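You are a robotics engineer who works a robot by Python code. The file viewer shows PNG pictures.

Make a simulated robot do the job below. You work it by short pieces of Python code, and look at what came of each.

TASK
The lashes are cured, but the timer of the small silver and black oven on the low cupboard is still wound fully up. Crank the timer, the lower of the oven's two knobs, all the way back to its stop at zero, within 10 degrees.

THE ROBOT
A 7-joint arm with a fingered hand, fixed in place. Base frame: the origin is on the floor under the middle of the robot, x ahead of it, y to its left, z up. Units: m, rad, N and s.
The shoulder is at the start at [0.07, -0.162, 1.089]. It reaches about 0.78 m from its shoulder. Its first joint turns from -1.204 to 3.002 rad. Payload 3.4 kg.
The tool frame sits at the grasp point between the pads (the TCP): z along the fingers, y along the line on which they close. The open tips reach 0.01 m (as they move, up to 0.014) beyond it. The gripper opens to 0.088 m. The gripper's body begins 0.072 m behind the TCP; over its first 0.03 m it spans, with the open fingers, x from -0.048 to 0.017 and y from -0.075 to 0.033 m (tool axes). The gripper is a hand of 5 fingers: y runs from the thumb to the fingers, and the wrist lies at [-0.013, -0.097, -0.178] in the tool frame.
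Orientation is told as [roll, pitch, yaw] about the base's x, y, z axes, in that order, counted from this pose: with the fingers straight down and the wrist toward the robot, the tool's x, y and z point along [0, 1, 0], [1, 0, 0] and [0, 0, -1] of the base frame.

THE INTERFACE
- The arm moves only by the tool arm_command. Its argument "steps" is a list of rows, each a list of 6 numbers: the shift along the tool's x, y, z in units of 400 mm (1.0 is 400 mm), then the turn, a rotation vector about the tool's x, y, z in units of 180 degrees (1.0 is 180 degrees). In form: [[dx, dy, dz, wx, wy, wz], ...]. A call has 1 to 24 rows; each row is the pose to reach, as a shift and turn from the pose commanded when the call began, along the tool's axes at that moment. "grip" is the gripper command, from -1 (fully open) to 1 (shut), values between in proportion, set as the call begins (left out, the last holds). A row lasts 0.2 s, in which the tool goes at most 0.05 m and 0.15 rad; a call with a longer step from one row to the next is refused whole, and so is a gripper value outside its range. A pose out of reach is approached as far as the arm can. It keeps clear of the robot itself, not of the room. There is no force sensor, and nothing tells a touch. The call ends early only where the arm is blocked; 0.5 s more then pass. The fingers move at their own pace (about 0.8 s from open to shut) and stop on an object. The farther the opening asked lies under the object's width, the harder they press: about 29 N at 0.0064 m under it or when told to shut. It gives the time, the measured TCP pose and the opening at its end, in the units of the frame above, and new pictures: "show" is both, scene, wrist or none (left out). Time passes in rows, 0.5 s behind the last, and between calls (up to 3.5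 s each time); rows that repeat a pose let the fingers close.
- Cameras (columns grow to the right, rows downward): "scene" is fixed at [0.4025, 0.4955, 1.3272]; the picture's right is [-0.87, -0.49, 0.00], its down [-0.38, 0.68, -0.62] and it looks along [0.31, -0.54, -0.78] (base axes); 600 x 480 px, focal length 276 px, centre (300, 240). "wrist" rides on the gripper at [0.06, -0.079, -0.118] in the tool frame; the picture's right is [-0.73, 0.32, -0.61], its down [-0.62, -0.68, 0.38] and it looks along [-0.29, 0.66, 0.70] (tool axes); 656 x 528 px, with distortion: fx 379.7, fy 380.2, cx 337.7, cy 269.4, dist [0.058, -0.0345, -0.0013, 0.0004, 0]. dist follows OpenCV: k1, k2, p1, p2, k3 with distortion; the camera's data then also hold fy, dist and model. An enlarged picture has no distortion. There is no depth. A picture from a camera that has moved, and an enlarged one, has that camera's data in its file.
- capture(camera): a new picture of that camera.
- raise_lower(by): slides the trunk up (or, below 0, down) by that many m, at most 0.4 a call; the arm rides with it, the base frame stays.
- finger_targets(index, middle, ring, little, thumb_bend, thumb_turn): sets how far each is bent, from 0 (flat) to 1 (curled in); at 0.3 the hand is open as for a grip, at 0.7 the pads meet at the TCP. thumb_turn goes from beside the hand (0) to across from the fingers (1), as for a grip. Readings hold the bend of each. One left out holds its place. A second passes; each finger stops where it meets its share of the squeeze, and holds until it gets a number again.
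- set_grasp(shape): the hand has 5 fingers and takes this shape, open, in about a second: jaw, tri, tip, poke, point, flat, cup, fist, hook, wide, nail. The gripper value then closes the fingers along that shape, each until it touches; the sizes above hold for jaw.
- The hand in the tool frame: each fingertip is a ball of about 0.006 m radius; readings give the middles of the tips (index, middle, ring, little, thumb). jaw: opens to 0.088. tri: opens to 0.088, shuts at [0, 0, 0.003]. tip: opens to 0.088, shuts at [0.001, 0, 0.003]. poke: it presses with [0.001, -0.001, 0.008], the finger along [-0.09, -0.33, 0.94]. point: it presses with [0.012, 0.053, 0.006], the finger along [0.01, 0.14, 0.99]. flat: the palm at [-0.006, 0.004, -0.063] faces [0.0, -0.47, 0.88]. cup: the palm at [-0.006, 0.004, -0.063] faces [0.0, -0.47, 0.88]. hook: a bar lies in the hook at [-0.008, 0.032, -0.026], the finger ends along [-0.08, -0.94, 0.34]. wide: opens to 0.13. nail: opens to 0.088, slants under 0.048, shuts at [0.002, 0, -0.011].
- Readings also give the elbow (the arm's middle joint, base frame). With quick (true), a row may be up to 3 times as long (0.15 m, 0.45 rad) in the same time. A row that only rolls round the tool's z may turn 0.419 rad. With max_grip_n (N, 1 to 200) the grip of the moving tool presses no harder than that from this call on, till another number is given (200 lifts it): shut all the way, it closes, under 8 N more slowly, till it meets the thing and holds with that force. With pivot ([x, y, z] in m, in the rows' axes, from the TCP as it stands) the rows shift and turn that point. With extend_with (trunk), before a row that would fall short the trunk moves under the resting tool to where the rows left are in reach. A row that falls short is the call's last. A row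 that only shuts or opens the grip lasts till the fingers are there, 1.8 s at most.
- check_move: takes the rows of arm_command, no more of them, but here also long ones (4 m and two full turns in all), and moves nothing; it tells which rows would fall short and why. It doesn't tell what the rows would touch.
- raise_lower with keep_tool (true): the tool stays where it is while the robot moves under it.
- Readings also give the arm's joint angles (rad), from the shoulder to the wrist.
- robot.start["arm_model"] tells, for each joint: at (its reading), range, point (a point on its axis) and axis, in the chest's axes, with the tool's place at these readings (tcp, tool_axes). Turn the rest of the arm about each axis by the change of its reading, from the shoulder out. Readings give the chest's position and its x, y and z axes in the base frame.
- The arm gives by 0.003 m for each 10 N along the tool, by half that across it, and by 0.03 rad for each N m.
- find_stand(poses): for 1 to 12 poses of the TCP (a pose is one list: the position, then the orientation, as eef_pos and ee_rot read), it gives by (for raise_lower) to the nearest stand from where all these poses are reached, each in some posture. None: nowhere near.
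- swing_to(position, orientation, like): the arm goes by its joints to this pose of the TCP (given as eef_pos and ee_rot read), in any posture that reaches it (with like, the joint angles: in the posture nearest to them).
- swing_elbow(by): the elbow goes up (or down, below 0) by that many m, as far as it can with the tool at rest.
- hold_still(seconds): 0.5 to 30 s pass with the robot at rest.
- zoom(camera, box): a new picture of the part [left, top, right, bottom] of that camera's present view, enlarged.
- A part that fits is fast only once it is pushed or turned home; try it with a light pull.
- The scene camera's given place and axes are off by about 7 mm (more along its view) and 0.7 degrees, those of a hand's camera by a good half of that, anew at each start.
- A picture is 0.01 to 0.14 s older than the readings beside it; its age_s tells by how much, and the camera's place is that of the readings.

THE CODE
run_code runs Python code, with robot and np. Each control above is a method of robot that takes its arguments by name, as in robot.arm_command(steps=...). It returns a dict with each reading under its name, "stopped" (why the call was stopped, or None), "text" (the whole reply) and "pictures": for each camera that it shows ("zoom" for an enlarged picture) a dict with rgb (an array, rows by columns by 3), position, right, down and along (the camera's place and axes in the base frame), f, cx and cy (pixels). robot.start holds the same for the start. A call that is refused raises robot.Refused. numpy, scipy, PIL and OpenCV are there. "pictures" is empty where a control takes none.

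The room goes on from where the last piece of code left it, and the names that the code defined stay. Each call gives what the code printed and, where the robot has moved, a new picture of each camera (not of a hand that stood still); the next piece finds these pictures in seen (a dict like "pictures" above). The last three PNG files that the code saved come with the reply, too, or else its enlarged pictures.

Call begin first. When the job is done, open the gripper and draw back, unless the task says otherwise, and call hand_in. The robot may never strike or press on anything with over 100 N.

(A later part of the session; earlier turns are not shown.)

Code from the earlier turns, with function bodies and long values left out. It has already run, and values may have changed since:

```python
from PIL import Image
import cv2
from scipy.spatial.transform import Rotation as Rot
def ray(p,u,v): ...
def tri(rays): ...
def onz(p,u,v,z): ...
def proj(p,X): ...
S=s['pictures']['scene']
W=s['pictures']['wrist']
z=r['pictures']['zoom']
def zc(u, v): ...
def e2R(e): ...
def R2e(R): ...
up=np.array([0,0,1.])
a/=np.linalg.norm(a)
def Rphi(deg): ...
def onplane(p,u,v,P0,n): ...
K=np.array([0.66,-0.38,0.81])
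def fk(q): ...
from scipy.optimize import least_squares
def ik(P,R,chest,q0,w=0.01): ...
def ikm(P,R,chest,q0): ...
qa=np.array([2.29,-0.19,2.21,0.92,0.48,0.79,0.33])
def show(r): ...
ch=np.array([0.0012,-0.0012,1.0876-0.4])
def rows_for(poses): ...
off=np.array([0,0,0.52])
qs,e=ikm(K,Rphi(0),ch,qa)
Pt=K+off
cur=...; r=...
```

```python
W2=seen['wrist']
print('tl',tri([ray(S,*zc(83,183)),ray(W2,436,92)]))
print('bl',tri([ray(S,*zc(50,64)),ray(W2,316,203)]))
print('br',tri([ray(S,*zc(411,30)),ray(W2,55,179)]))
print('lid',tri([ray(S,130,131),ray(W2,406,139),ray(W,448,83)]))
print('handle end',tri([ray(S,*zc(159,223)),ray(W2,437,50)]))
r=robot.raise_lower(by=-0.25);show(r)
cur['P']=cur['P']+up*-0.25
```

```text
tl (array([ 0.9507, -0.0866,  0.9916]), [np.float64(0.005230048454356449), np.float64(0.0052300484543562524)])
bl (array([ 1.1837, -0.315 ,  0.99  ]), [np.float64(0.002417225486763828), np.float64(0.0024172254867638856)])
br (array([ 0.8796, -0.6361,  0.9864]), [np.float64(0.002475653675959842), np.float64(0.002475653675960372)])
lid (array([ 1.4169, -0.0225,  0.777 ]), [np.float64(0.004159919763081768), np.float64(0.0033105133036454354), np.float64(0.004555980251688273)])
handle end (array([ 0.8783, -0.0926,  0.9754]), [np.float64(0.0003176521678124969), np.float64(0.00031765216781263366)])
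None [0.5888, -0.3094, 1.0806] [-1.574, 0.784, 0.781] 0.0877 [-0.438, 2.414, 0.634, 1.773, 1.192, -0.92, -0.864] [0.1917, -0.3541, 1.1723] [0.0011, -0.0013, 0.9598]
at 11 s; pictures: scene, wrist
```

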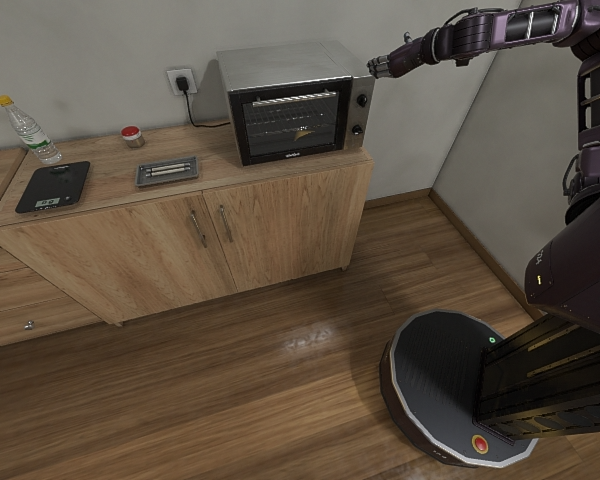

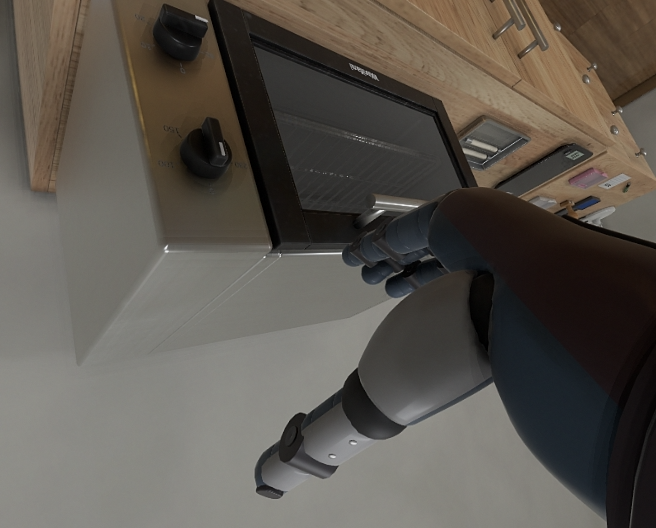

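```python
Z1=robot.zoom(camera='wrist',box=[110,0,250,112])['pictures']['zoom']
W3=seen['wrist']
print('mark',tri([ray(z,572/2,563/2),ray(W3,200,18)]))
print('corner',tri([ray(S,*zc(527,135)),ray(W3,164,248)]))
```

```text
mark (array([ 0.6556, -0.3404,  0.8271]), [np.float64(0.0008349237280571079), np.float64(0.0008349237280572637)])
corner (array([ 0.6451, -0.3933,  0.993 ]), [np.float64(0.001070203024971824), np.float64(0.0010702030249719351)])
at 11 s; pictures: 033_zoom.png
```

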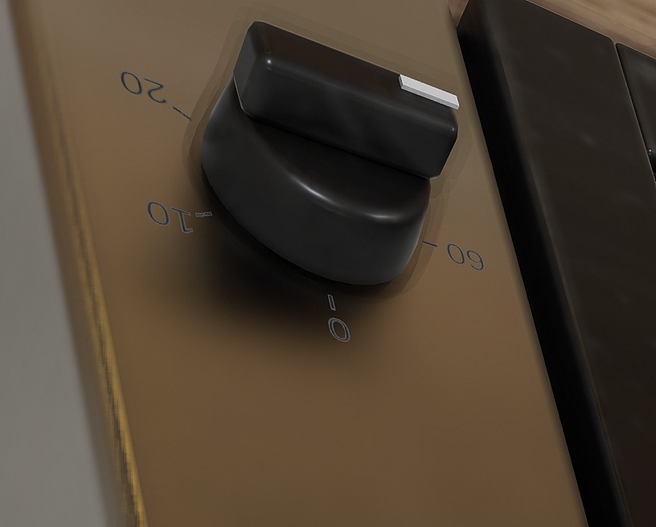

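```python
def zoomat(cam,X,half,save=None,gain=1.0):
    p=robot.capture(camera=cam)['pictures'][cam]
    u,v=proj(p,X);H,Wd=p['rgb'].shape[:2]
    hw=half;hh=half*H/Wd
    u=min(max(u,hw),Wd-hw);v=min(max(v,hh),H-hh)
    zz=robot.zoom(camera=cam,box=[int(u-hw),int(v-hh),int(u+hw),int(v+hh)])['pictures']['zoom']
    if save:
        im=(255*np.clip((zz['rgb']/255.*gain),0,1)**0.7).astype(np.uint8)
        Image.fromarray(im).save(save)
    return zz
K=np.array([0.648,-0.352,0.827])
r=robot.raise_lower(by=-0.1);show(r);cur['P']=cur['P']+up*-0.1
Z2=zoomat('wrist',K+0.015*a,70,'z2.png')
r=robot.raise_lower(by=-0.1);show(r);cur['P']=cur['P']+up*-0.1
Z3=zoomat('wrist',K+0.015*a,75,'z3.png')
```

```text
None [0.588, -0.3104, 0.9822] [-1.576, 0.782, 0.781] 0.0877 [-0.436, 2.412, 0.639, 1.765, 1.201, -0.922, -0.878] [0.1949, -0.3556, 1.0684] [0.0008, -0.0006, 0.8585]
None [0.5893, -0.3081, 0.8817] [-1.574, 0.782, 0.781] 0.0877 [-0.436, 2.417, 0.635, 1.763, 1.203, -0.92, -0.876] [0.1946, -0.3548, 0.9703] [-0.0001, -0.0011, 0.7595]
at 15 s; pictures: scene, wrist, z2.png, z3.png
```

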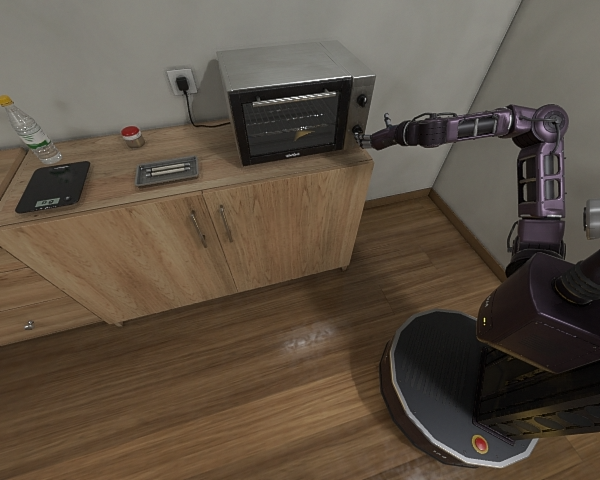

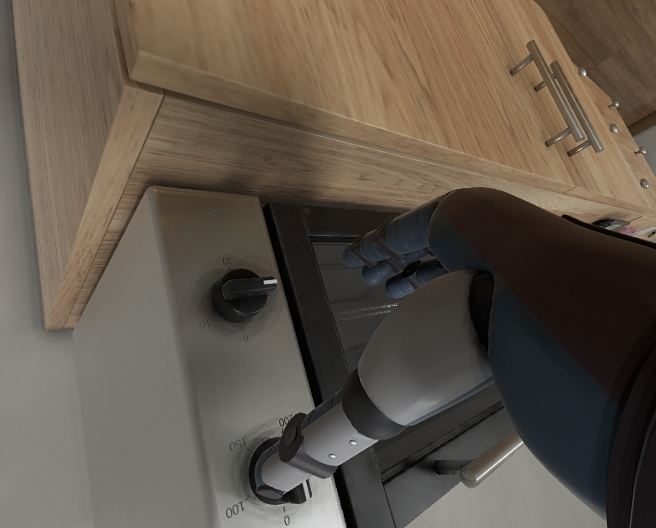

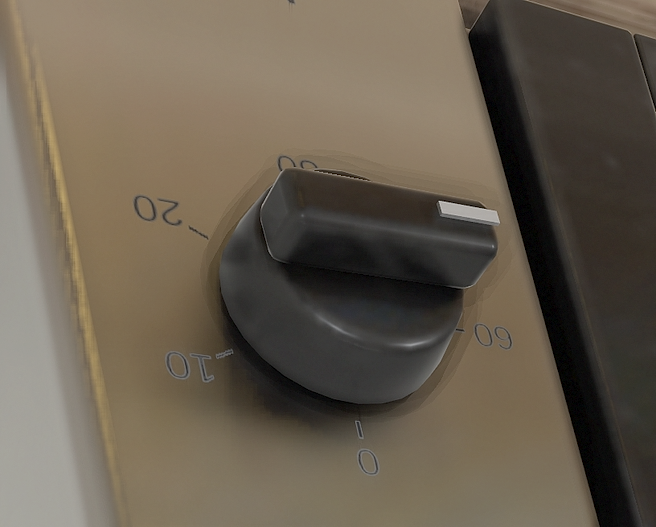

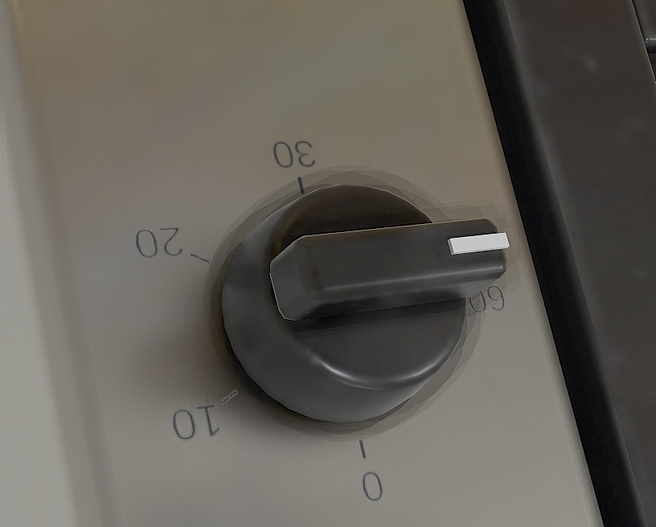

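```python
W4=seen['wrist']
F={'t0':[(Z1,331,302),(Z2,359,429),(Z3,363,449)],
't10':[(Z1,204,214),(Z2,224,354),(Z3,229,396)],
't20':[(Z1,182,113),(Z2,198,233),(Z3,200,258)],
'n0':[(Z1,339,330),(Z2,368,462),(Z3,373,486)],
'n60':[(Z1,465,257),(Z2,493,337),(Z3,487,299)],
'mark_in':[(Z1,401,80),(Z2,439,207),(Z3,450,246)],
'mark_out':[(Z1,457,99),(Z2,498,216),(Z3,507,240)],
}
X={}
for k,v in F.items():
    X[k],e=tri([ray(*t) for t in v]);print(k,X[k],np.round(e,4))
print('corner',tri([ray(S,*zc(527,135)),ray(W3,164,248)]))
```

```text
t0 [ 0.6619 -0.3643  0.8523] [0.0006 0.0007 0.0002]
t10 [ 0.6497 -0.3764  0.8425] [0.0007 0.0007 0.0001]
t20 [ 0.6493 -0.3763  0.8231] [0.0006 0.0008 0.0002]
n0 [ 0.6622 -0.3642  0.8576] [0.0006 0.0007 0.0002]
n60 [ 0.6801 -0.3463  0.8327] [0.0007 0.0007 0.0002]
mark_in [ 0.6475 -0.3423  0.8325] [0.0008 0.0007 0.0003]
mark_out [ 0.6533 -0.3359  0.8325] [0.0007 0.0006 0.0003]
corner (array([ 0.6451, -0.3933,  0.993 ]), [np.float64(0.001070203024971824), np.float64(0.0010702030249719351)])
at 15 s; pictures: none, as the robot has not moved
```

```python
C=np.array([0.6619,-0.3643,0.8328])
def move(poses,grip=None,**kw):
    rows=rows_for(poses)
    if grip is not None: kw['grip']=float(grip)
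    r=robot.arm_command(steps=rows,**kw)
    cur['P'],cur['R']=poses[-1][0].copy(),poses[-1][1].copy()
    dP=np.array(r['eef_pos'])-cur['P'];dR=Rot.from_matrix(cur['R'].T@e2R(r['ee_rot'])).as_rotvec()
    print('stop',r['stopped'],'err tool mm',np.round(cur['R'].T@dP*1000,1),'deg',np.round(np.degrees(dR),1),'w',r['grip_width'],'q',r['joint angles'])
    return r
def line(P,R,dmax=0.02,amax=0.12):
    w=Rot.from_matrix(cur['R'].T@R).as_rotvec()
    n=int(max(1,np.ceil(np.linalg.norm(P-cur['P'])/dmax),np.ceil(np.linalg.norm(w)/amax)))
    return [(cur['P']+(P-cur['P'])*i/n,cur['R']@Rot.from_rotvec(w*i/n).as_matrix()) for i in range(1,n+1)]
def go(P,R,dmax=0.02,amax=0.12,**kw):
    ps=line(P,R,dmax,amax)
    for i in range(0,len(ps),24):
        r=move(ps[i:i+24],**kw)
        if r['stopped']: break
    return r
def hold(grip=None,n=1,**kw): return move([(cur['P'],cur['R'])]*n,grip,**kw)
r=robot.set_grasp(shape='tri');print(r['text'])
cur['P']=np.array(r['eef_pos'])
for g in (-0.3,0.0,0.3,0.8):
    r=hold(g,2);print(g,r['fingertips'],r['bend'])
r=hold(-0.2,2)
```

```text
clock: 15.9
eef_pos: [0.5882, -0.3092, 0.88]
ee_rot: [-1.574, 0.782, 0.781]
grip_width: 0.0864
shape: tri
bend: [0.31, 0.3, 0.93, 0.92, 0.3, 0.97]
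fingertips: [[0.0076, 0.0494, 0.0019], [-0.0073, 0.0508, 0.0035], [-0.021, -0.0054, -0.0445], [-0.0315, -0.0069, -0.0474], [0.0004, -0.0497, 0.0015]]
joint angles: [-0.436, 2.416, 0.635, 1.765, 1.201, -0.918, -0.874]
elbow: [0.1946, -0.3548, 0.9703]
trunk travel left (down, up): [-0.245, 0.695]
chest position: [-0.0001, -0.0012, 0.7595]
chest axes: [[1.0, 0.0, -0.0005], [0.0, 1.0, 0.0018], [0.0005, -0.0018, 1.0]]
stop None err tool mm [0.1 0.1 0. ] deg [ 0.2 -0.   0.2] w 0.0565 q [-0.436, 2.416, 0.635, 1.765, 1.201, -0.918, -0.874]
-0.3 [[0.0071, 0.0349, 0.0031], [-0.0077, 0.0349, 0.003], [-0.021, -0.0057, -0.0456], [-0.0313, -0.0068, -0.0516], [0.0, -0.0361, 0.0032]] [0.44, 0.44, 0.95, 0.96, 0.45, 0.99]
stop None err tool mm [0.1 0.1 0. ] deg [ 0.2 -0.   0.2] w 0.0427 q [-0.436, 2.416, 0.635, 1.765, 1.201, -0.918, -0.874]
0.0 [[0.0071, 0.0277, 0.0036], [-0.0072, 0.0283, 0.003], [-0.021, -0.0057, -0.0456], [-0.0313, -0.0068, -0.0516], [0.0001, -0.0279, 0.0029]] [0.5, 0.5, 0.95, 0.96, 0.51, 1.0]
stop None err tool mm [0.1 0.1 0. ] deg [ 0.2 -0.   0.2] w 0.0306 q [-0.436, 2.416, 0.635, 1.765, 1.201, -0.918, -0.874]
0.3 [[0.0068, 0.0218, 0.0031], [-0.0069, 0.0207, 0.0035], [-0.021, -0.0057, -0.0456], [-0.0294, -0.0066, -0.0523], [0.0001, -0.0222, 0.0027]] [0.56, 0.56, 0.95, 0.96, 0.56, 1.0]
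stop None err tool mm [0.1 0.1 0. ] deg [ 0.2 -0.   0.2] w 0.0093 q [-0.436, 2.416, 0.635, 1.765, 1.201, -0.918, -0.874]
0.8 [[0.0075, 0.0068, 0.002], [-0.0073, 0.0071, 0.0013], [-0.0215, -0.0064, -0.0463], [-0.0311, -0.0079, -0.0535], [0.0012, -0.0051, 0.0005]] [0.7, 0.7, 0.96, 0.97, 0.66, 1.0]
stop None err tool mm [0.1 0.1 0. ] deg [ 0.2 -0.   0.2] w 0.0508 q [-0.436, 2.416, 0.635, 1.765, 1.201, -0.918, -0.874]
at 22 s; pictures: scene, wrist
```

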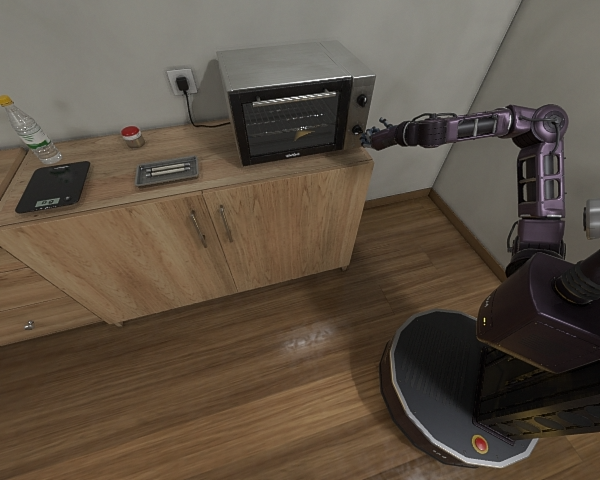

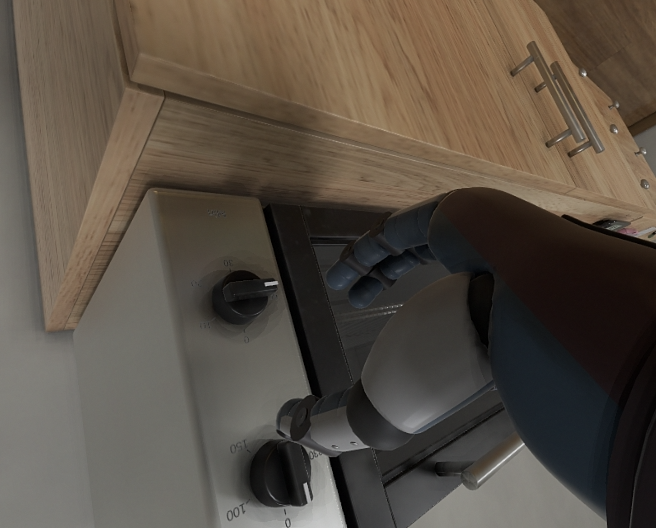

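```python
a=np.array([0.705,-0.709,0]);a/=np.linalg.norm(a);L=np.cross(up,a)
cc,e=tri([ray(S,373,161),ray(W4,131,80),ray(W,492,455)]);print(cc,e,'depth',(cc-C)@a,'left',(cc-C)@L)
r=go(C-0.07*a,Rphi(-45))
Z4=zoomat('wrist',C-0.01*a,80,'z4.png')
r=go(C-0.07*a,Rphi(-90))
Z5=zoomat('wrist',C-0.01*a,80,'z5.png')
print(robot.check_move(steps=rows_for([(C-0.07*a,Rphi(p)) for p in range(-90,21,5)]))['text'])
print(robot.check_move(steps=rows_for([(C-0.012*a,Rphi(p)) for p in range(-90,21,5)]))['text'])
```

```text
[ 0.5865 -0.3667  0.7292] [np.float64(0.0015209520723006064), np.float64(0.0040657447444288), np.float64(0.0026611390830022967)] depth -0.05146877475010907 left -0.055152705614302376
stop None err tool mm [-2.3 -0.4  0.1] deg [-0.  0.  0.] w 0.0508 q [-0.586, 2.388, 0.67, 1.752, 1.044, -0.901, -0.78]
stop None err tool mm [-1.7  0.5 -0.1] deg [ 0.  -0.   0.3] w 0.0508 q [-0.838, 2.101, 0.929, 1.941, 0.243, -0.915, 0.138]
would fall short: row 21, 22, 23 (row 21: joint 2, 6 at its end (1 is at the shoulder); short by 0.002 m and 0.122 rad; another posture of the arm reaches the last pose; with extend_with the robot looks for a place from which the rows are in reach)
fingertips at the last pose, as now bent (base frame): [[0.603, -0.329, 0.805], [0.613, -0.32, 0.8], [0.596, -0.266, 0.831], [0.599, -0.256, 0.829], [0.623, -0.308, 0.864]]
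would fall short: row 21, 22, 23 (row 21: joint 2, 6 at its end (1 is at the shoulder); short by 0.001 m and 0.07 rad; another posture of the arm reaches the last pose; with extend_with the robot looks for a place from which the rows are in reach)
fingertips at the last pose, as now bent (base frame): [[0.644, -0.37, 0.805], [0.654, -0.361, 0.8], [0.637, -0.307, 0.831], [0.64, -0.297, 0.829], [0.664, -0.349, 0.864]]
at 25 s; pictures: scene, wrist, z4.png, z5.png
```

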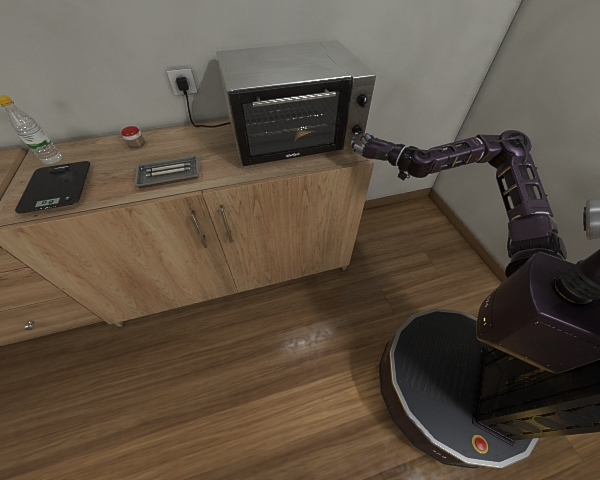

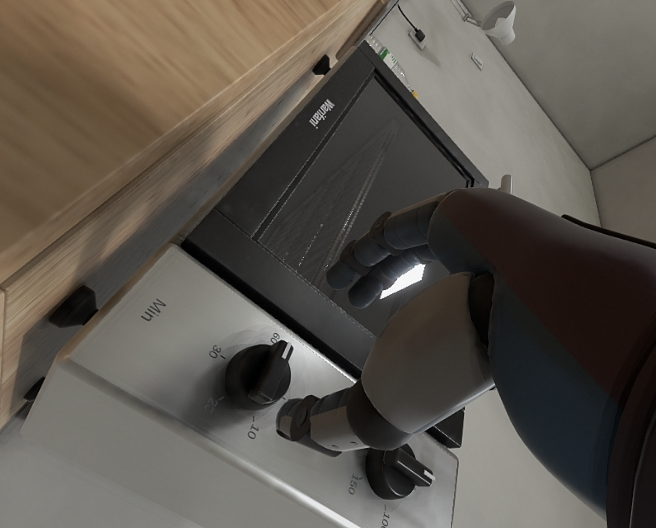

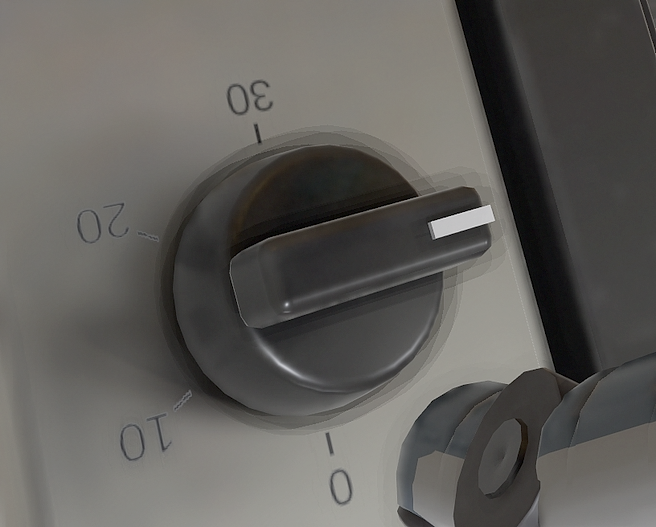

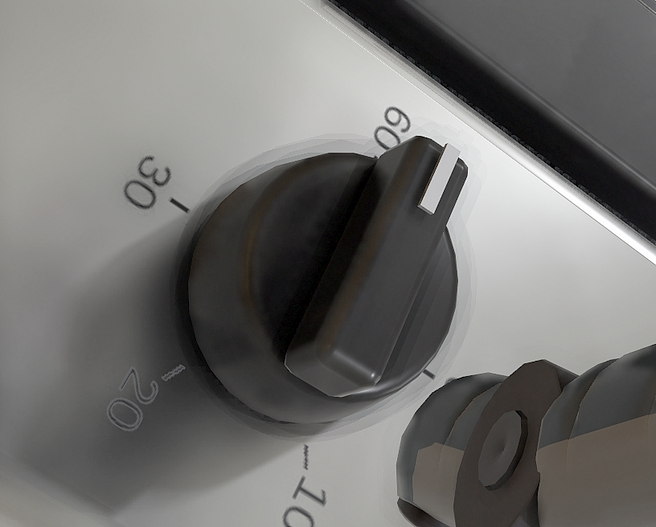

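```python
r=go(C-0.07*a,Rphi(0))
Z6=zoomat('wrist',C-0.01*a,80,'z6.png')
```

```text
stop None err tool mm [0.1 0.2 0.8] deg [-0.1  0.  -0.1] w 0.0508 q [-0.759, 2.566, 0.843, 1.484, 1.311, -1.374, -1.587]
at 28 s; pictures: scene, wrist, z6.png
```

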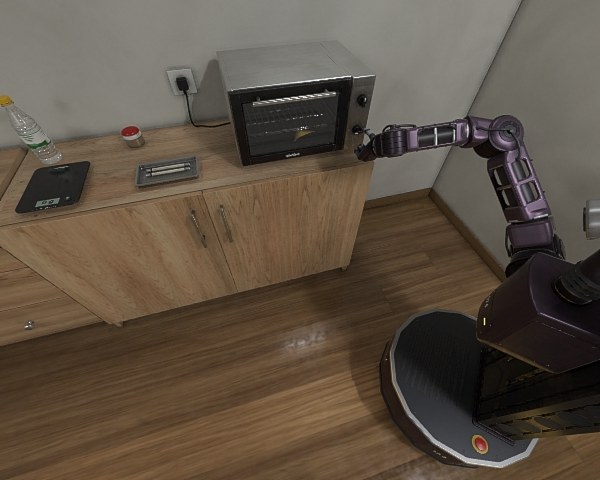

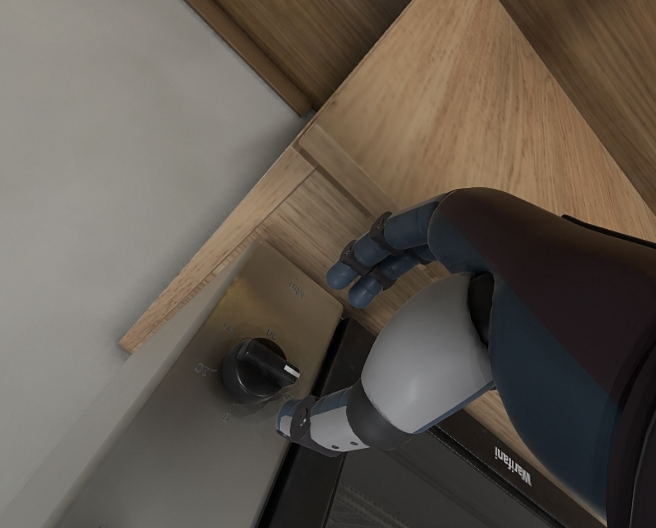

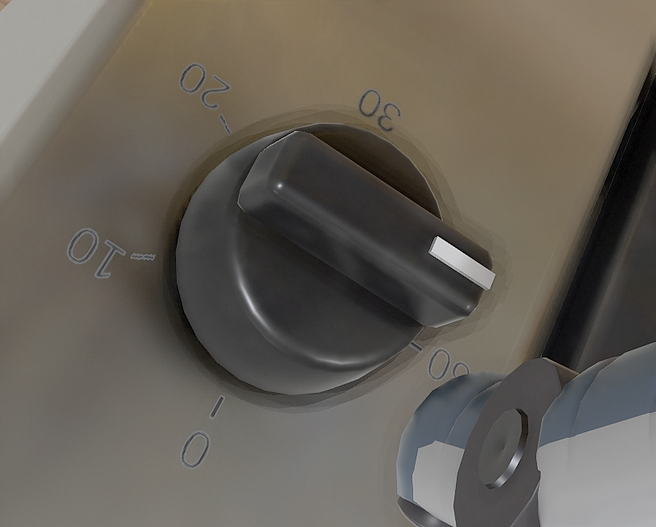

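```python
F['t0']+=[(Z4,329,443),(Z6,217,407)]
F['t10']+=[(Z4,183,401),(Z5,306,457),(Z6,143,257)]
F['t20']+=[(Z4,148,236),(Z5,174,373),(Z6,225,124)]
F['n0']+=[(Z4,341,487),(Z6,195,449)]
F['t30']=[(Z3,301,185),(Z4,257,133),(Z5,179,205)]
F['mark_in']+=[(Z4,432,230),(Z5,426,210),(Z6,434,246)]
F['mark_out']+=[(Z4,493,212),(Z5,453,148),(Z6,492,281)]
def corr(p,x):
    M=np.array([p['right'],p['down'],p['along']]).T
    M2=M@Rot.from_rotvec(x[3:6]).as_matrix()
    q=dict(p);q['position']=p['position']+M@x[:3];q['right'],q['down'],q['along']=M2.T
    return q
keys=list(F)
def res(x):
    out=list(x[:3]/0.003)+list(x[3:6]/0.006)
    for i,k in enumerate(keys):
        for p,u,v in F[k]:
            o,d=ray(corr(p,x),u,v);out+=list(np.cross(x[6+3*i:9+3*i]-o,d)/0.0008)
    return np.array(out)
x0=np.r_[np.zeros(6),np.concatenate([tri([ray(*t) for t in F[k]])[0] for k in keys])]
sol=least_squares(res,x0,x_scale=0.001);xc=sol.x[:6]
print(xc,np.sqrt(np.mean(sol.fun**2)),np.sqrt(np.mean(res(x0)**2)))
for i,k in enumerate(keys):
    P=sol.x[6+3*i:9+3*i];X[k]=P;print(k,P,'d,l,u mm',np.round(1000*np.array([(P-C)@a,(P-C)@L,(P-C)[2]]),1))
cov=np.linalg.inv(sol.jac.T@sol.jac);print(np.sqrt(np.diag(cov))[:9])
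Wn=seen['wrist'];Rn=e2R(r['ee_rot']);Pn=np.array(r['eef_pos'])
im=Wn['rgb'].copy();im=cv2.resize(im,None,fx=3,fy=3,interpolation=cv2.INTER_CUBIC)
for t in np.array(r['fingertips'])[[0,1,4]]:
    for pp,col in ((Wn,(255,0,0)),(corr(Wn,xc),(0,255,0))):
        Xt=Pn+Rn@t;u,v=proj(pp,Xt);rad=0.006*380/((Xt-pp['position'])@pp['along'])
        cv2.circle(im,(int(u*3+1),int(v*3+1)),int(rad*3),col,1)
Image.fromarray(im[650:1450,600:1400]).save('a.png')
```

```text
[-0.0017  0.001  -0.0022  0.004   0.0017  0.0002] 0.3666623267963981 0.7115210265387939
t0 [ 0.6591 -0.3652  0.8527] d,l,u mm [-1.3 -2.6 19.9]
t10 [ 0.6469 -0.377   0.843 ] d,l,u mm [ -1.6 -19.6  10.2]
t20 [ 0.6467 -0.3771  0.8234] d,l,u mm [ -1.7 -19.8  -9.4]
n0 [ 0.6594 -0.365   0.858 ] d,l,u mm [-1.3 -2.3 25.2]
n60 [ 0.6771 -0.3472  0.8331] d,l,u mm [-1.4 22.8  0.3]
mark_in [ 0.6447 -0.3431  0.833 ] d,l,u mm [-27.2   2.8   0.2]
mark_out [ 0.6506 -0.3368  0.8326] d,l,u mm [-27.5  11.4  -0.2]
t30 [ 0.6597 -0.3654  0.8134] d,l,u mm [ -0.8  -2.3 -19.4]
[0.0021 0.0014 0.0022 0.0045 0.0048 0.0025 0.0025 0.0024 0.0007]
at 28 s; pictures: a.png
```

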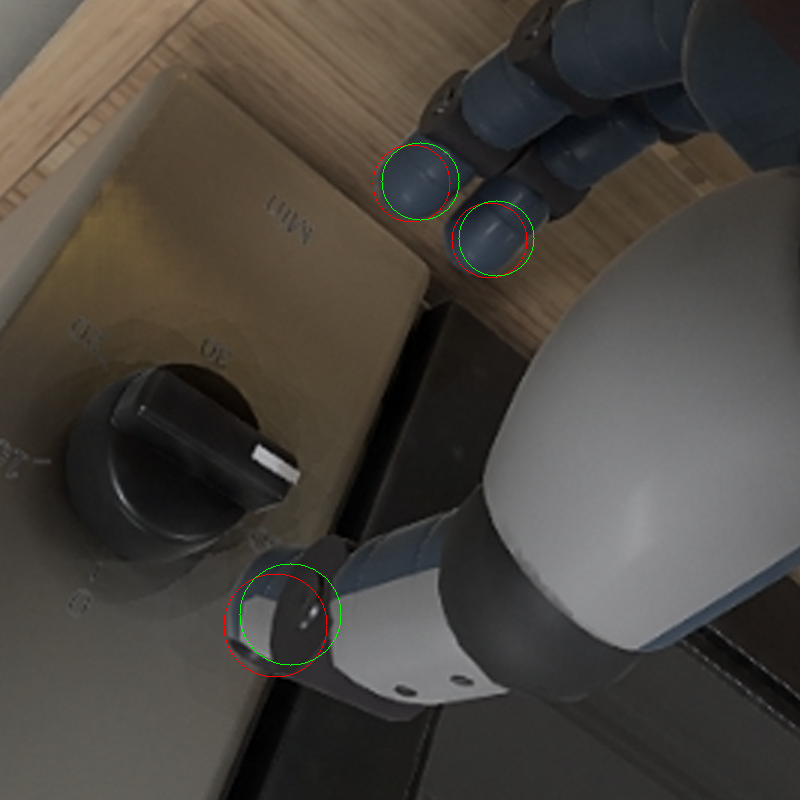

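```python
tipobs=[(Pn+Rn@np.array(r['fingertips'][i]),uv) for i,uv in ((0,(338,276.3)),(1,(361.7,295)),(4,(292.5,423)))]
def res2(x):
    out=list(res(x))
    for Xt,(u,v) in tipobs:
        o,d=ray(corr(Wn,x),u,v);out+=list(np.cross(Xt-o,d)/0.001)
    return np.array(out)
sol=least_squares(res2,x0,x_scale=0.001);xc=sol.x[:6]
print(xc,np.sqrt(np.mean(sol.fun**2)))
for i,k in enumerate(keys):
    P=sol.x[6+3*i:9+3*i];X[k]=P;print(k,P,'d,l,u mm',np.round(1000*np.array([(P-C)@a,(P-C)@L,(P-C)[2]]),1))
C2=(X['t0']+X['t30'])/2;print(C2)
ims=[]
for p in (Z2,Z4,Z5,Z6):
    pc=corr(p,xc);im=(255*(p['rgb']/255.)**0.6).astype(np.uint8).copy()
    for h,rad,col in ((0.001,0.016,(255,0,0)),(0.015,0.0145,(0,255,0))):
        for t in np.radians(np.arange(0,360,6)):
            u,v=proj(pc,C2-h*a+rad*(np.cos(t)*up+np.sin(t)*L));cv2.circle(im,(int(u),int(v)),1,col,-1)
    for h in (0.015,0.0255):
        for sx in (-1,1):
            for sy in (-1,1):
                u,v=proj(pc,C2-h*a+sx*0.0145*L+sy*0.0045*up);cv2.circle(im,(int(u),int(v)),2,(255,255,0),-1)
    ims.append(im[80:480,120:560])
Image.fromarray(np.vstack([np.hstack(ims[:2]),np.hstack(ims[2:])])).save('a.png')
```

```text
[-0.0004  0.0008 -0.0029  0.0053  0.0007  0.0009] 0.3746785640858955
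t0 [ 0.6582 -0.364   0.8527] d,l,u mm [-2.8 -2.4 19.9]
t10 [ 0.6458 -0.3758  0.8431] d,l,u mm [ -3.2 -19.5  10.3]
t20 [ 0.6456 -0.3758  0.8236] d,l,u mm [ -3.4 -19.7  -9.2]
n0 [ 0.6584 -0.3639  0.858 ] d,l,u mm [-2.8 -2.2 25.2]
n60 [ 0.676  -0.3461  0.8332] d,l,u mm [-3.  22.8  0.4]
mark_in [ 0.6436 -0.3419  0.8332] d,l,u mm [-28.8   2.8   0.4]
mark_out [ 0.6496 -0.3356  0.8328] d,l,u mm [-29.   11.5  -0. ]
t30 [ 0.6585 -0.3642  0.8136] d,l,u mm [ -2.5  -2.3 -19.2]
[ 0.6584 -0.3641  0.8332]
at 28 s; pictures: a.png
```

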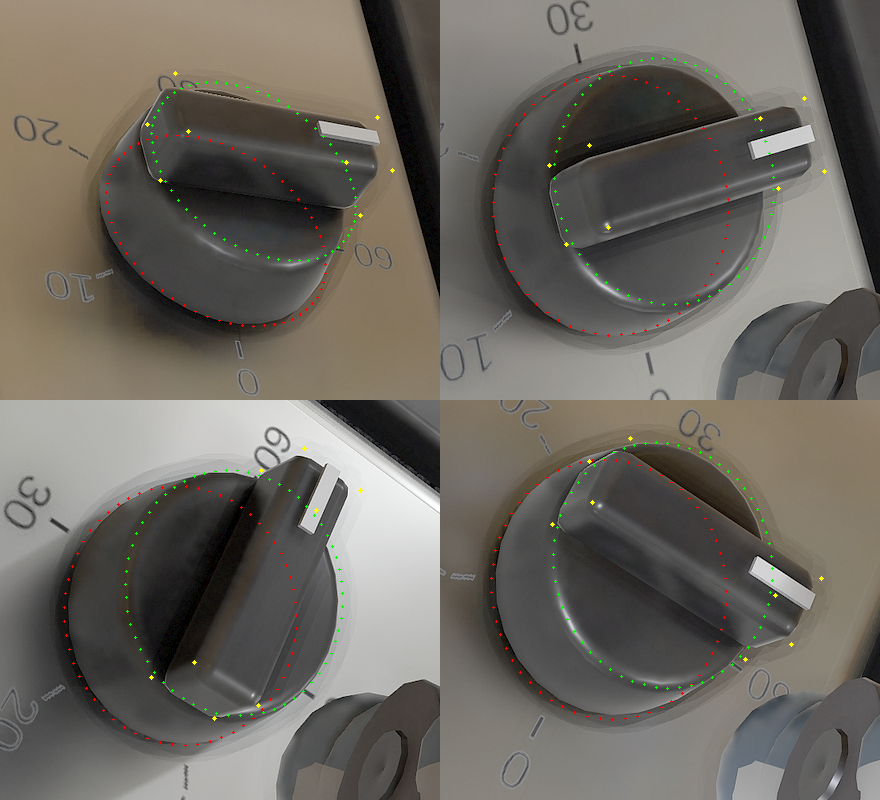

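```python
C=C2.copy()
r=go(C-0.05*a,Rphi(-90))
r=go(C-0.02*a,Rphi(-90),dmax=0.006)
Z7=zoomat('wrist',C-0.012*a,120,'z7.png')
Zs=zoomat('scene',C-0.012*a,35,'zs.png')
print(robot.check_move(steps=rows_for([(C-0.0135*a,Rphi(p)) for p in range(-90,1,5)]))['text'])
```

```text
stop None err tool mm [ 0.5  1.4 -0.2] deg [ 0.2 -0.1  0.1] w 0.0508 q [-0.908, 2.082, 1.007, 1.88, 0.244, -0.867, 0.082]
stop None err tool mm [ 0.7  0.  -0.7] deg [ 0.3 -0.2  0.1] w 0.0508 q [-0.869, 2.121, 0.904, 1.754, 0.216, -0.749, 0.15]
every row is in reach
fingertips at the last pose, as now bent (base frame): [[0.647, -0.362, 0.801], [0.657, -0.352, 0.801], [0.632, -0.306, 0.839], [0.635, -0.296, 0.84], [0.651, -0.356, 0.866]]
at 33 s; pictures: scene, wrist, z7.png, zs.png
```

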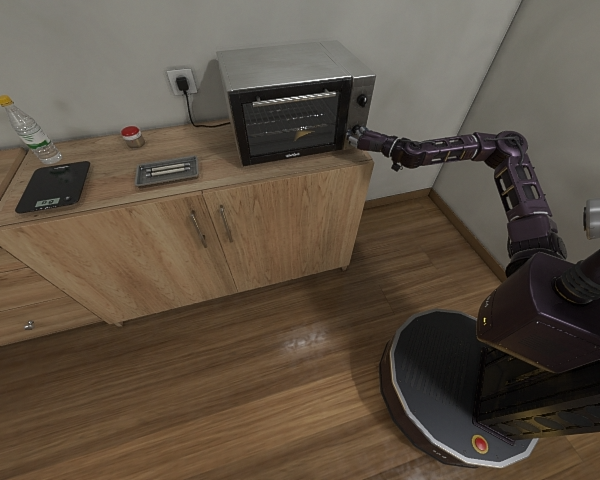

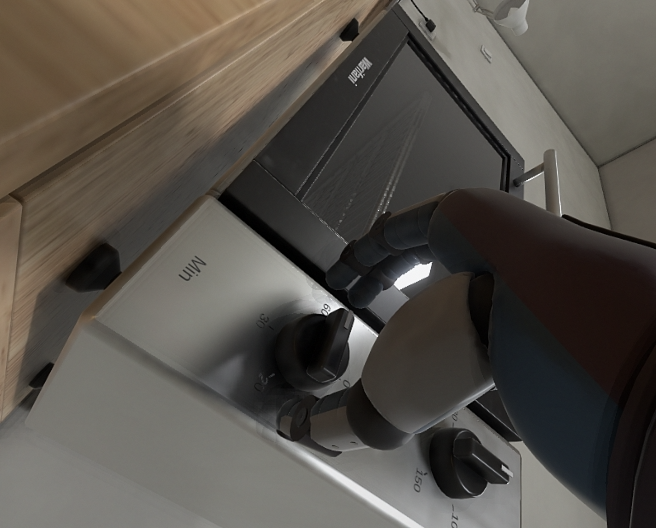

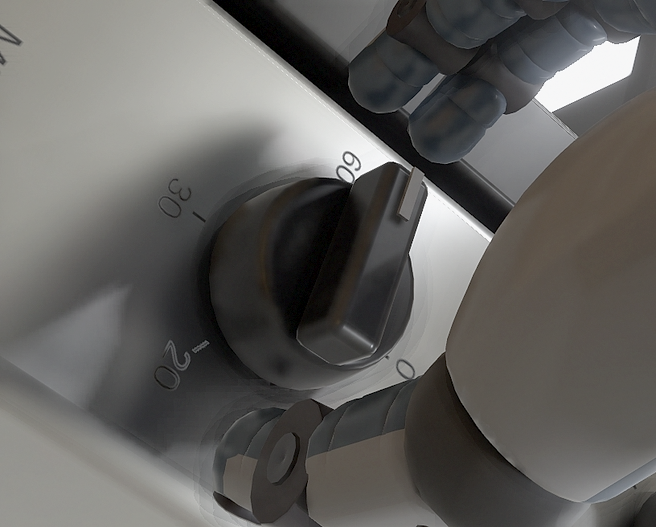

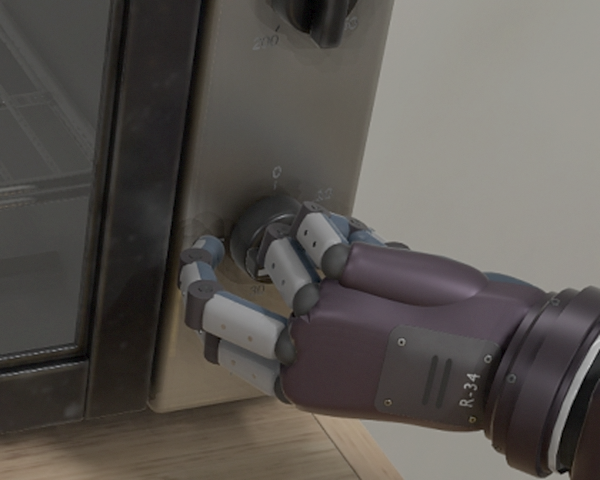

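```python
r=hold(0.0,1)
r=go(C-0.0135*a,Rphi(-90),dmax=0.003)
r=hold(1.0,2,max_grip_n=15);print(r['fingertips'],r['bend'])
Z8=zoomat('wrist',C-0.012*a,120,'z7.png')
Zs=zoomat('scene',C-0.012*a,35,'zs.png')
```

```text
stop None err tool mm [ 0.3  0.4 -0.7] deg [ 0.3 -0.2  0.1] w 0.044 q [-0.869, 2.122, 0.904, 1.754, 0.218, -0.749, 0.15]
stop None err tool mm [-0.1  0.3  0.5] deg [ 0.3 -0.2 -0.1] w 0.0436 q [-0.874, 2.126, 0.902, 1.726, 0.216, -0.726, 0.15]
stop None err tool mm [-0.1 -0.   0.7] deg [ 0.3 -0.2 -0.1] w 0.0228 q [-0.874, 2.126, 0.902, 1.724, 0.216, -0.724, 0.15]
[[0.0082, 0.0172, 0.0027], [-0.0078, 0.0167, 0.0019], [-0.0204, -0.0056, -0.05], [-0.0299, -0.0062, -0.0546], [0.0005, -0.0179, 0.0032]] [0.6, 0.6, 0.98, 0.99, 0.59, 1.0]
at 36 s; pictures: scene, wrist, z7.png, zs.png
```

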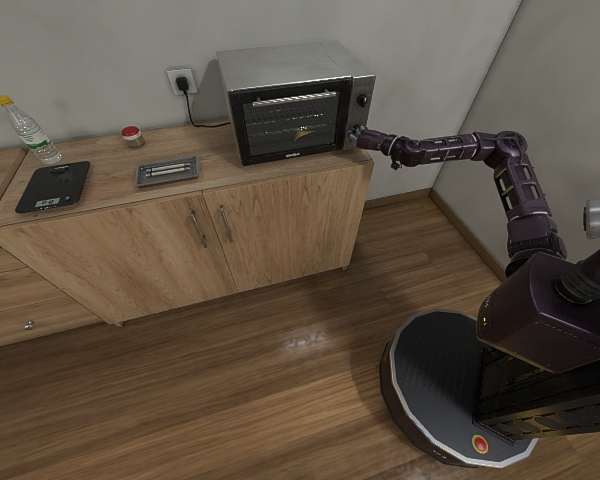

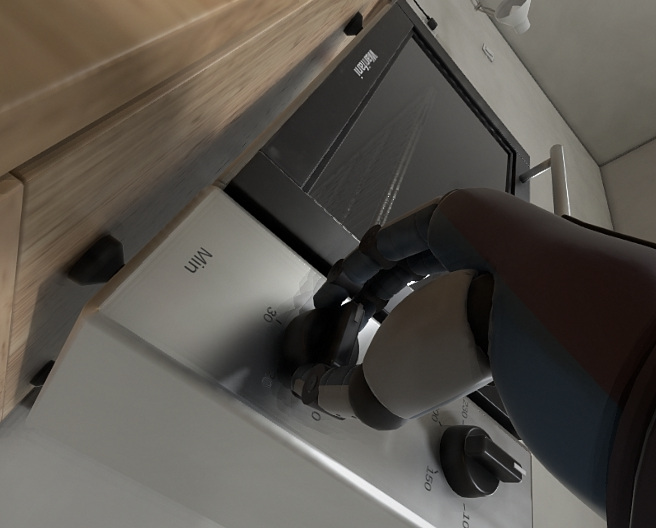

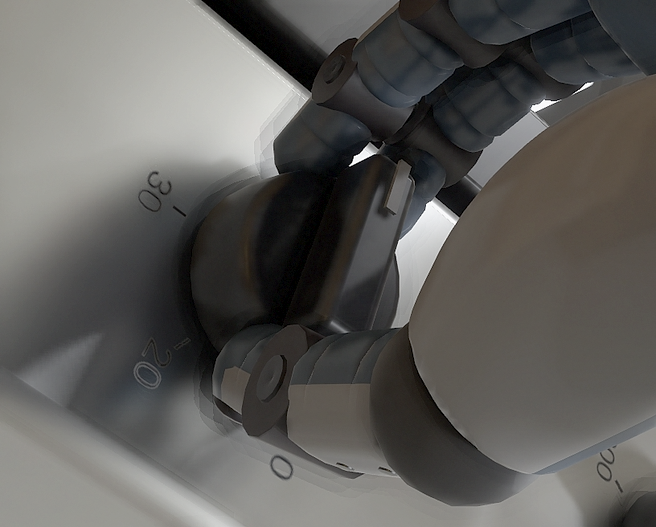

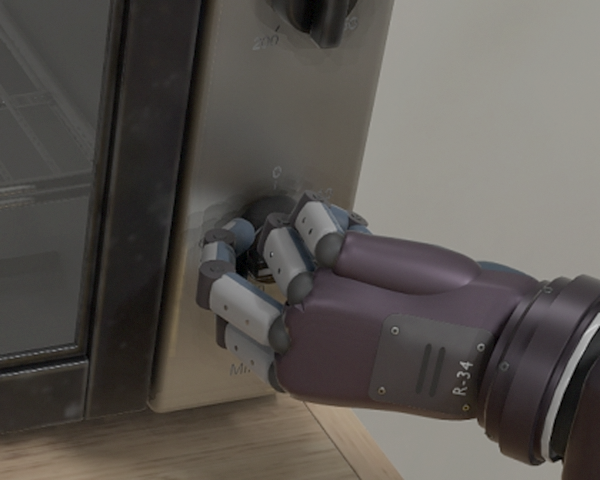

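```python
r=go(C-0.0135*a,Rphi(-60),amax=0.07);print(r['fingertips'])
Z8=zoomat('wrist',C-0.012*a,120,'z7.png')
```

```text
stop None err tool mm [-0.5 -0.   0.7] deg [-0.2  0.  -0. ] w 0.0222 q [-0.606, 2.379, 0.529, 1.613, 0.848, -0.606, -0.466]
[[0.0082, 0.0157, 0.0027], [-0.0075, 0.0171, 0.0026], [-0.0209, -0.0041, -0.0552], [-0.0308, -0.0053, -0.0598], [0.001, -0.0188, 0.0018]]
at 39 s; pictures: scene, wrist, z7.png
```

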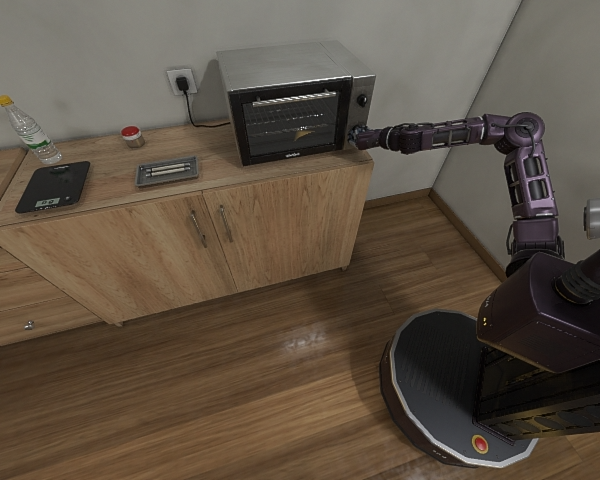

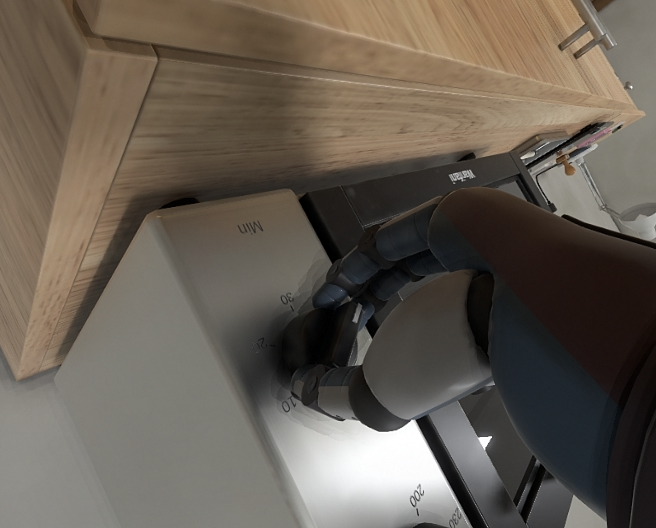

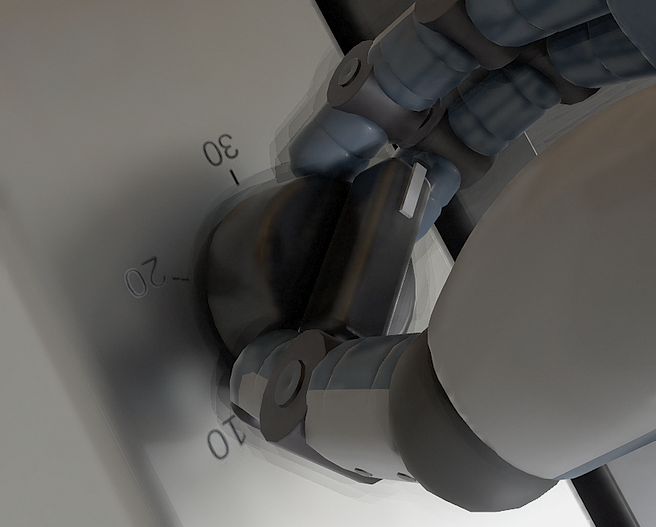

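```python
r=go(C-0.0135*a,Rphi(0),amax=0.07);print(r['fingertips'])
Z8=zoomat('wrist',C-0.012*a,120,'z7.png')
r=hold(0.0,2)
r=go(C-0.045*a,Rphi(0),dmax=0.008)
Z9=zoomat('wrist',C-0.012*a,90,'z9.png')
```

```text
stop None err tool mm [ 0.  -1.3  0.4] deg [-0.3 -0.1  0.1] w 0.022 q [-0.855, 2.566, 0.871, 1.25, 1.3, -1.29, -1.752]
[[0.0073, 0.0169, 0.0032], [-0.0078, 0.0174, 0.0026], [-0.0209, -0.0041, -0.0552], [-0.0308, -0.0053, -0.0598], [0.0006, -0.0183, 0.003]]
stop None err tool mm [-0.5 -1.3  0.4] deg [-0.   0.1 -0. ] w 0.044 q [-0.857, 2.567, 0.871, 1.246, 1.295, -1.29, -1.752]
stop None err tool mm [ 0.  -0.5  1.1] deg [ 0. -0. -0.] w 0.0439 q [-0.799, 2.552, 0.862, 1.403, 1.29, -1.347, -1.649]
at 44 s; pictures: scene, wrist, z7.png, z9.png
```

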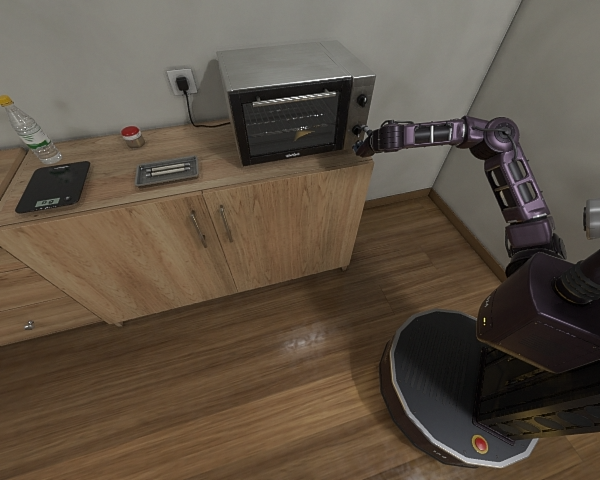

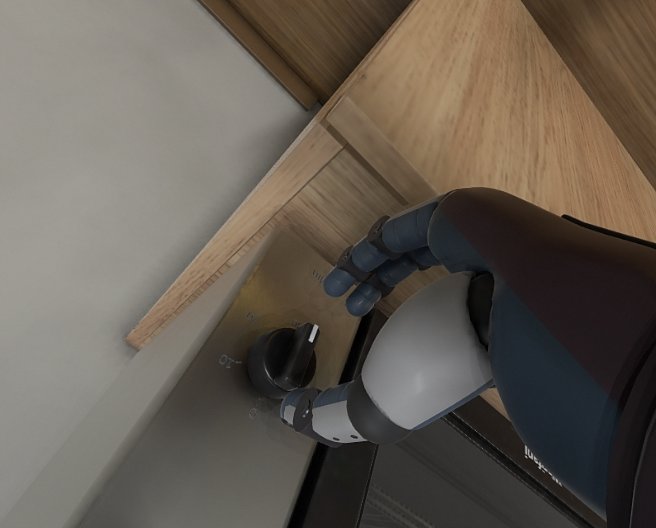

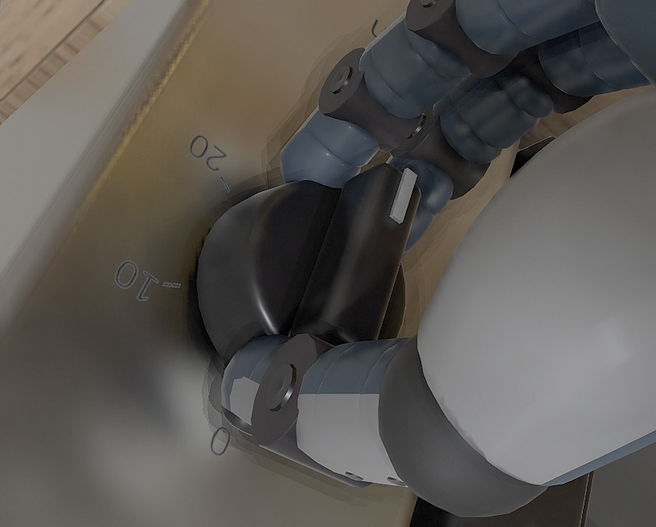

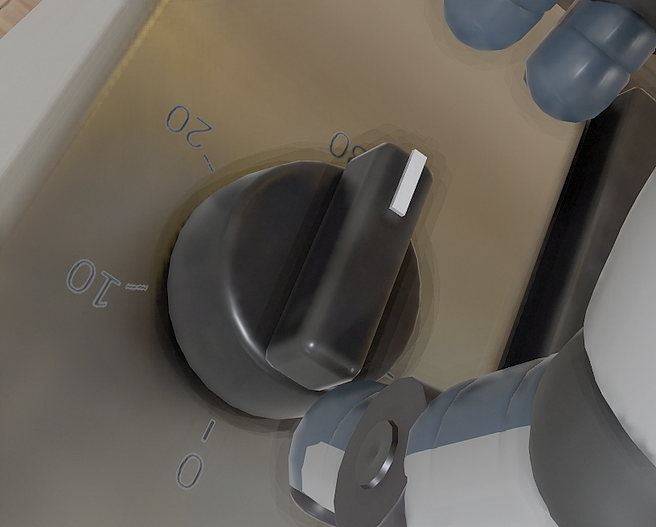

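```python
def markang(p,uv_in,uv_out):
    pc=corr(p,xc);A=onplane(pc,*uv_in,C-0.026*a,a);B=onplane(pc,*uv_out,C-0.026*a,a)
    d=B-A;m=(A+B)/2-C
    return np.degrees(np.arctan2(-d@L,d[2]))%360,np.degrees(np.arctan2(-m@L,m[2]))%360
print(markang(Z9,(398,212),(420,152)))
r=go(C-0.045*a,Rphi(-96))
r=go(C-0.0135*a,Rphi(-96),dmax=0.005)
r=hold(1.0,2,max_grip_n=15);print(r['fingertips'],r['bend'])
Z8=zoomat('wrist',C-0.012*a,120,'z7.png')
```

```text
(np.float64(175.4132177458087), np.float64(169.07612118230549))
stop None err tool mm [-0.1  0.9 -0.1] deg [-0.1  0.1  0.1] w 0.0439 q [-0.927, 2.073, 0.998, 1.869, 0.133, -0.86, 0.241]
stop None err tool mm [0.8 1.  0. ] deg [ 0.   0.1 -0. ] w 0.0439 q [-0.932, 2.101, 0.958, 1.735, 0.103, -0.745, 0.284]
stop None err tool mm [0.6 1.1 0.3] deg [ 0.   0.1 -0. ] w 0.024 q [-0.932, 2.103, 0.958, 1.733, 0.105, -0.745, 0.284]
[[0.0076, 0.0158, 0.0027], [-0.0067, 0.0166, 0.0028], [-0.0213, -0.0061, -0.0505], [-0.0299, -0.0067, -0.055], [-0.0006, -0.0184, 0.002]] [0.61, 0.6, 0.98, 0.99, 0.58, 1.0]
at 51 s; pictures: scene, wrist, z7.png
```

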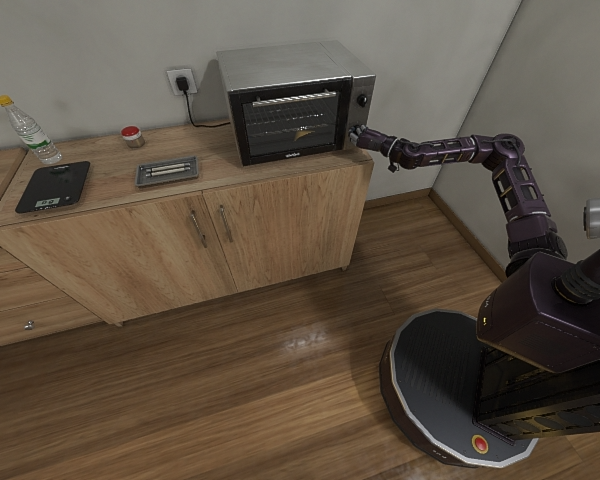

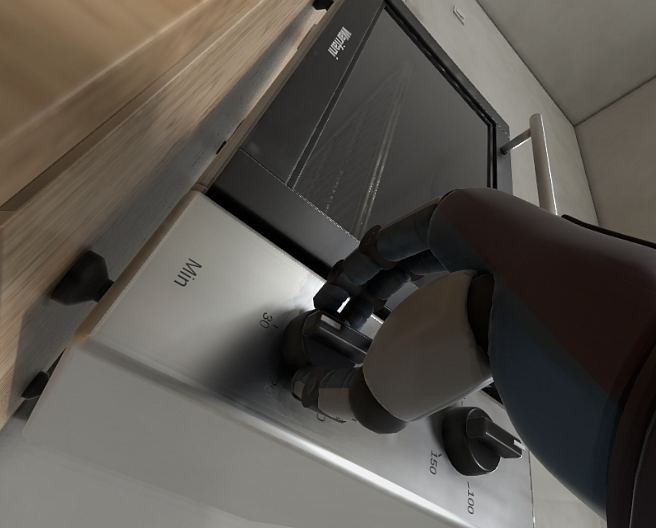

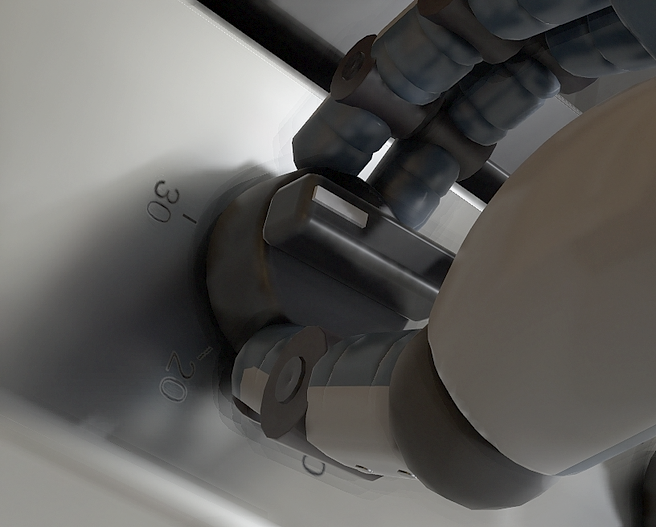

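```python
print(markang(Z8,(366,220),(314,193)))
r=go(C-0.0135*a,Rphi(-4),amax=0.07);print(r['fingertips'])
Z8=zoomat('wrist',C-0.012*a,120,'z7.png')
r=hold(0.0,2)
r=go(C-0.045*a,Rphi(-4),dmax=0.008)
r=go(C-0.055*a,Rphi(-45))
Z9=zoomat('wrist',C-0.012*a,90,'z9.png')
```

```text
(np.float64(173.73876214781203), np.float64(178.20226235967542))
stop None err tool mm [-0.6  0.5  0. ] deg [-0.3 -0.  -0.1] w 0.022 q [-0.826, 2.56, 0.824, 1.274, 1.328, -1.227, -1.688]
[[0.0076, 0.0158, 0.0027], [-0.0081, 0.0172, 0.0029], [-0.0211, -0.0046, -0.055], [-0.0314, -0.0061, -0.0592], [-0.0006, -0.0184, 0.002]]
stop None err tool mm [-1.  -1.1  0. ] deg [-0.2 -0.   0.1] w 0.0442 q [-0.826, 2.562, 0.822, 1.274, 1.326, -1.225, -1.686]
stop None err tool mm [-2.3  0.7  0.1] deg [-0.2 -0.1  0.1] w 0.0443 q [-0.768, 2.55, 0.813, 1.422, 1.316, -1.279, -1.585]
stop None err tool mm [-1.   1.4  1.4] deg [ 0.1  0.1 -0. ] w 0.0443 q [-0.756, 2.281, 0.929, 1.709, 0.993, -1.019, -0.922]
at 61 s; pictures: scene, wrist, z7.png, z9.png
```

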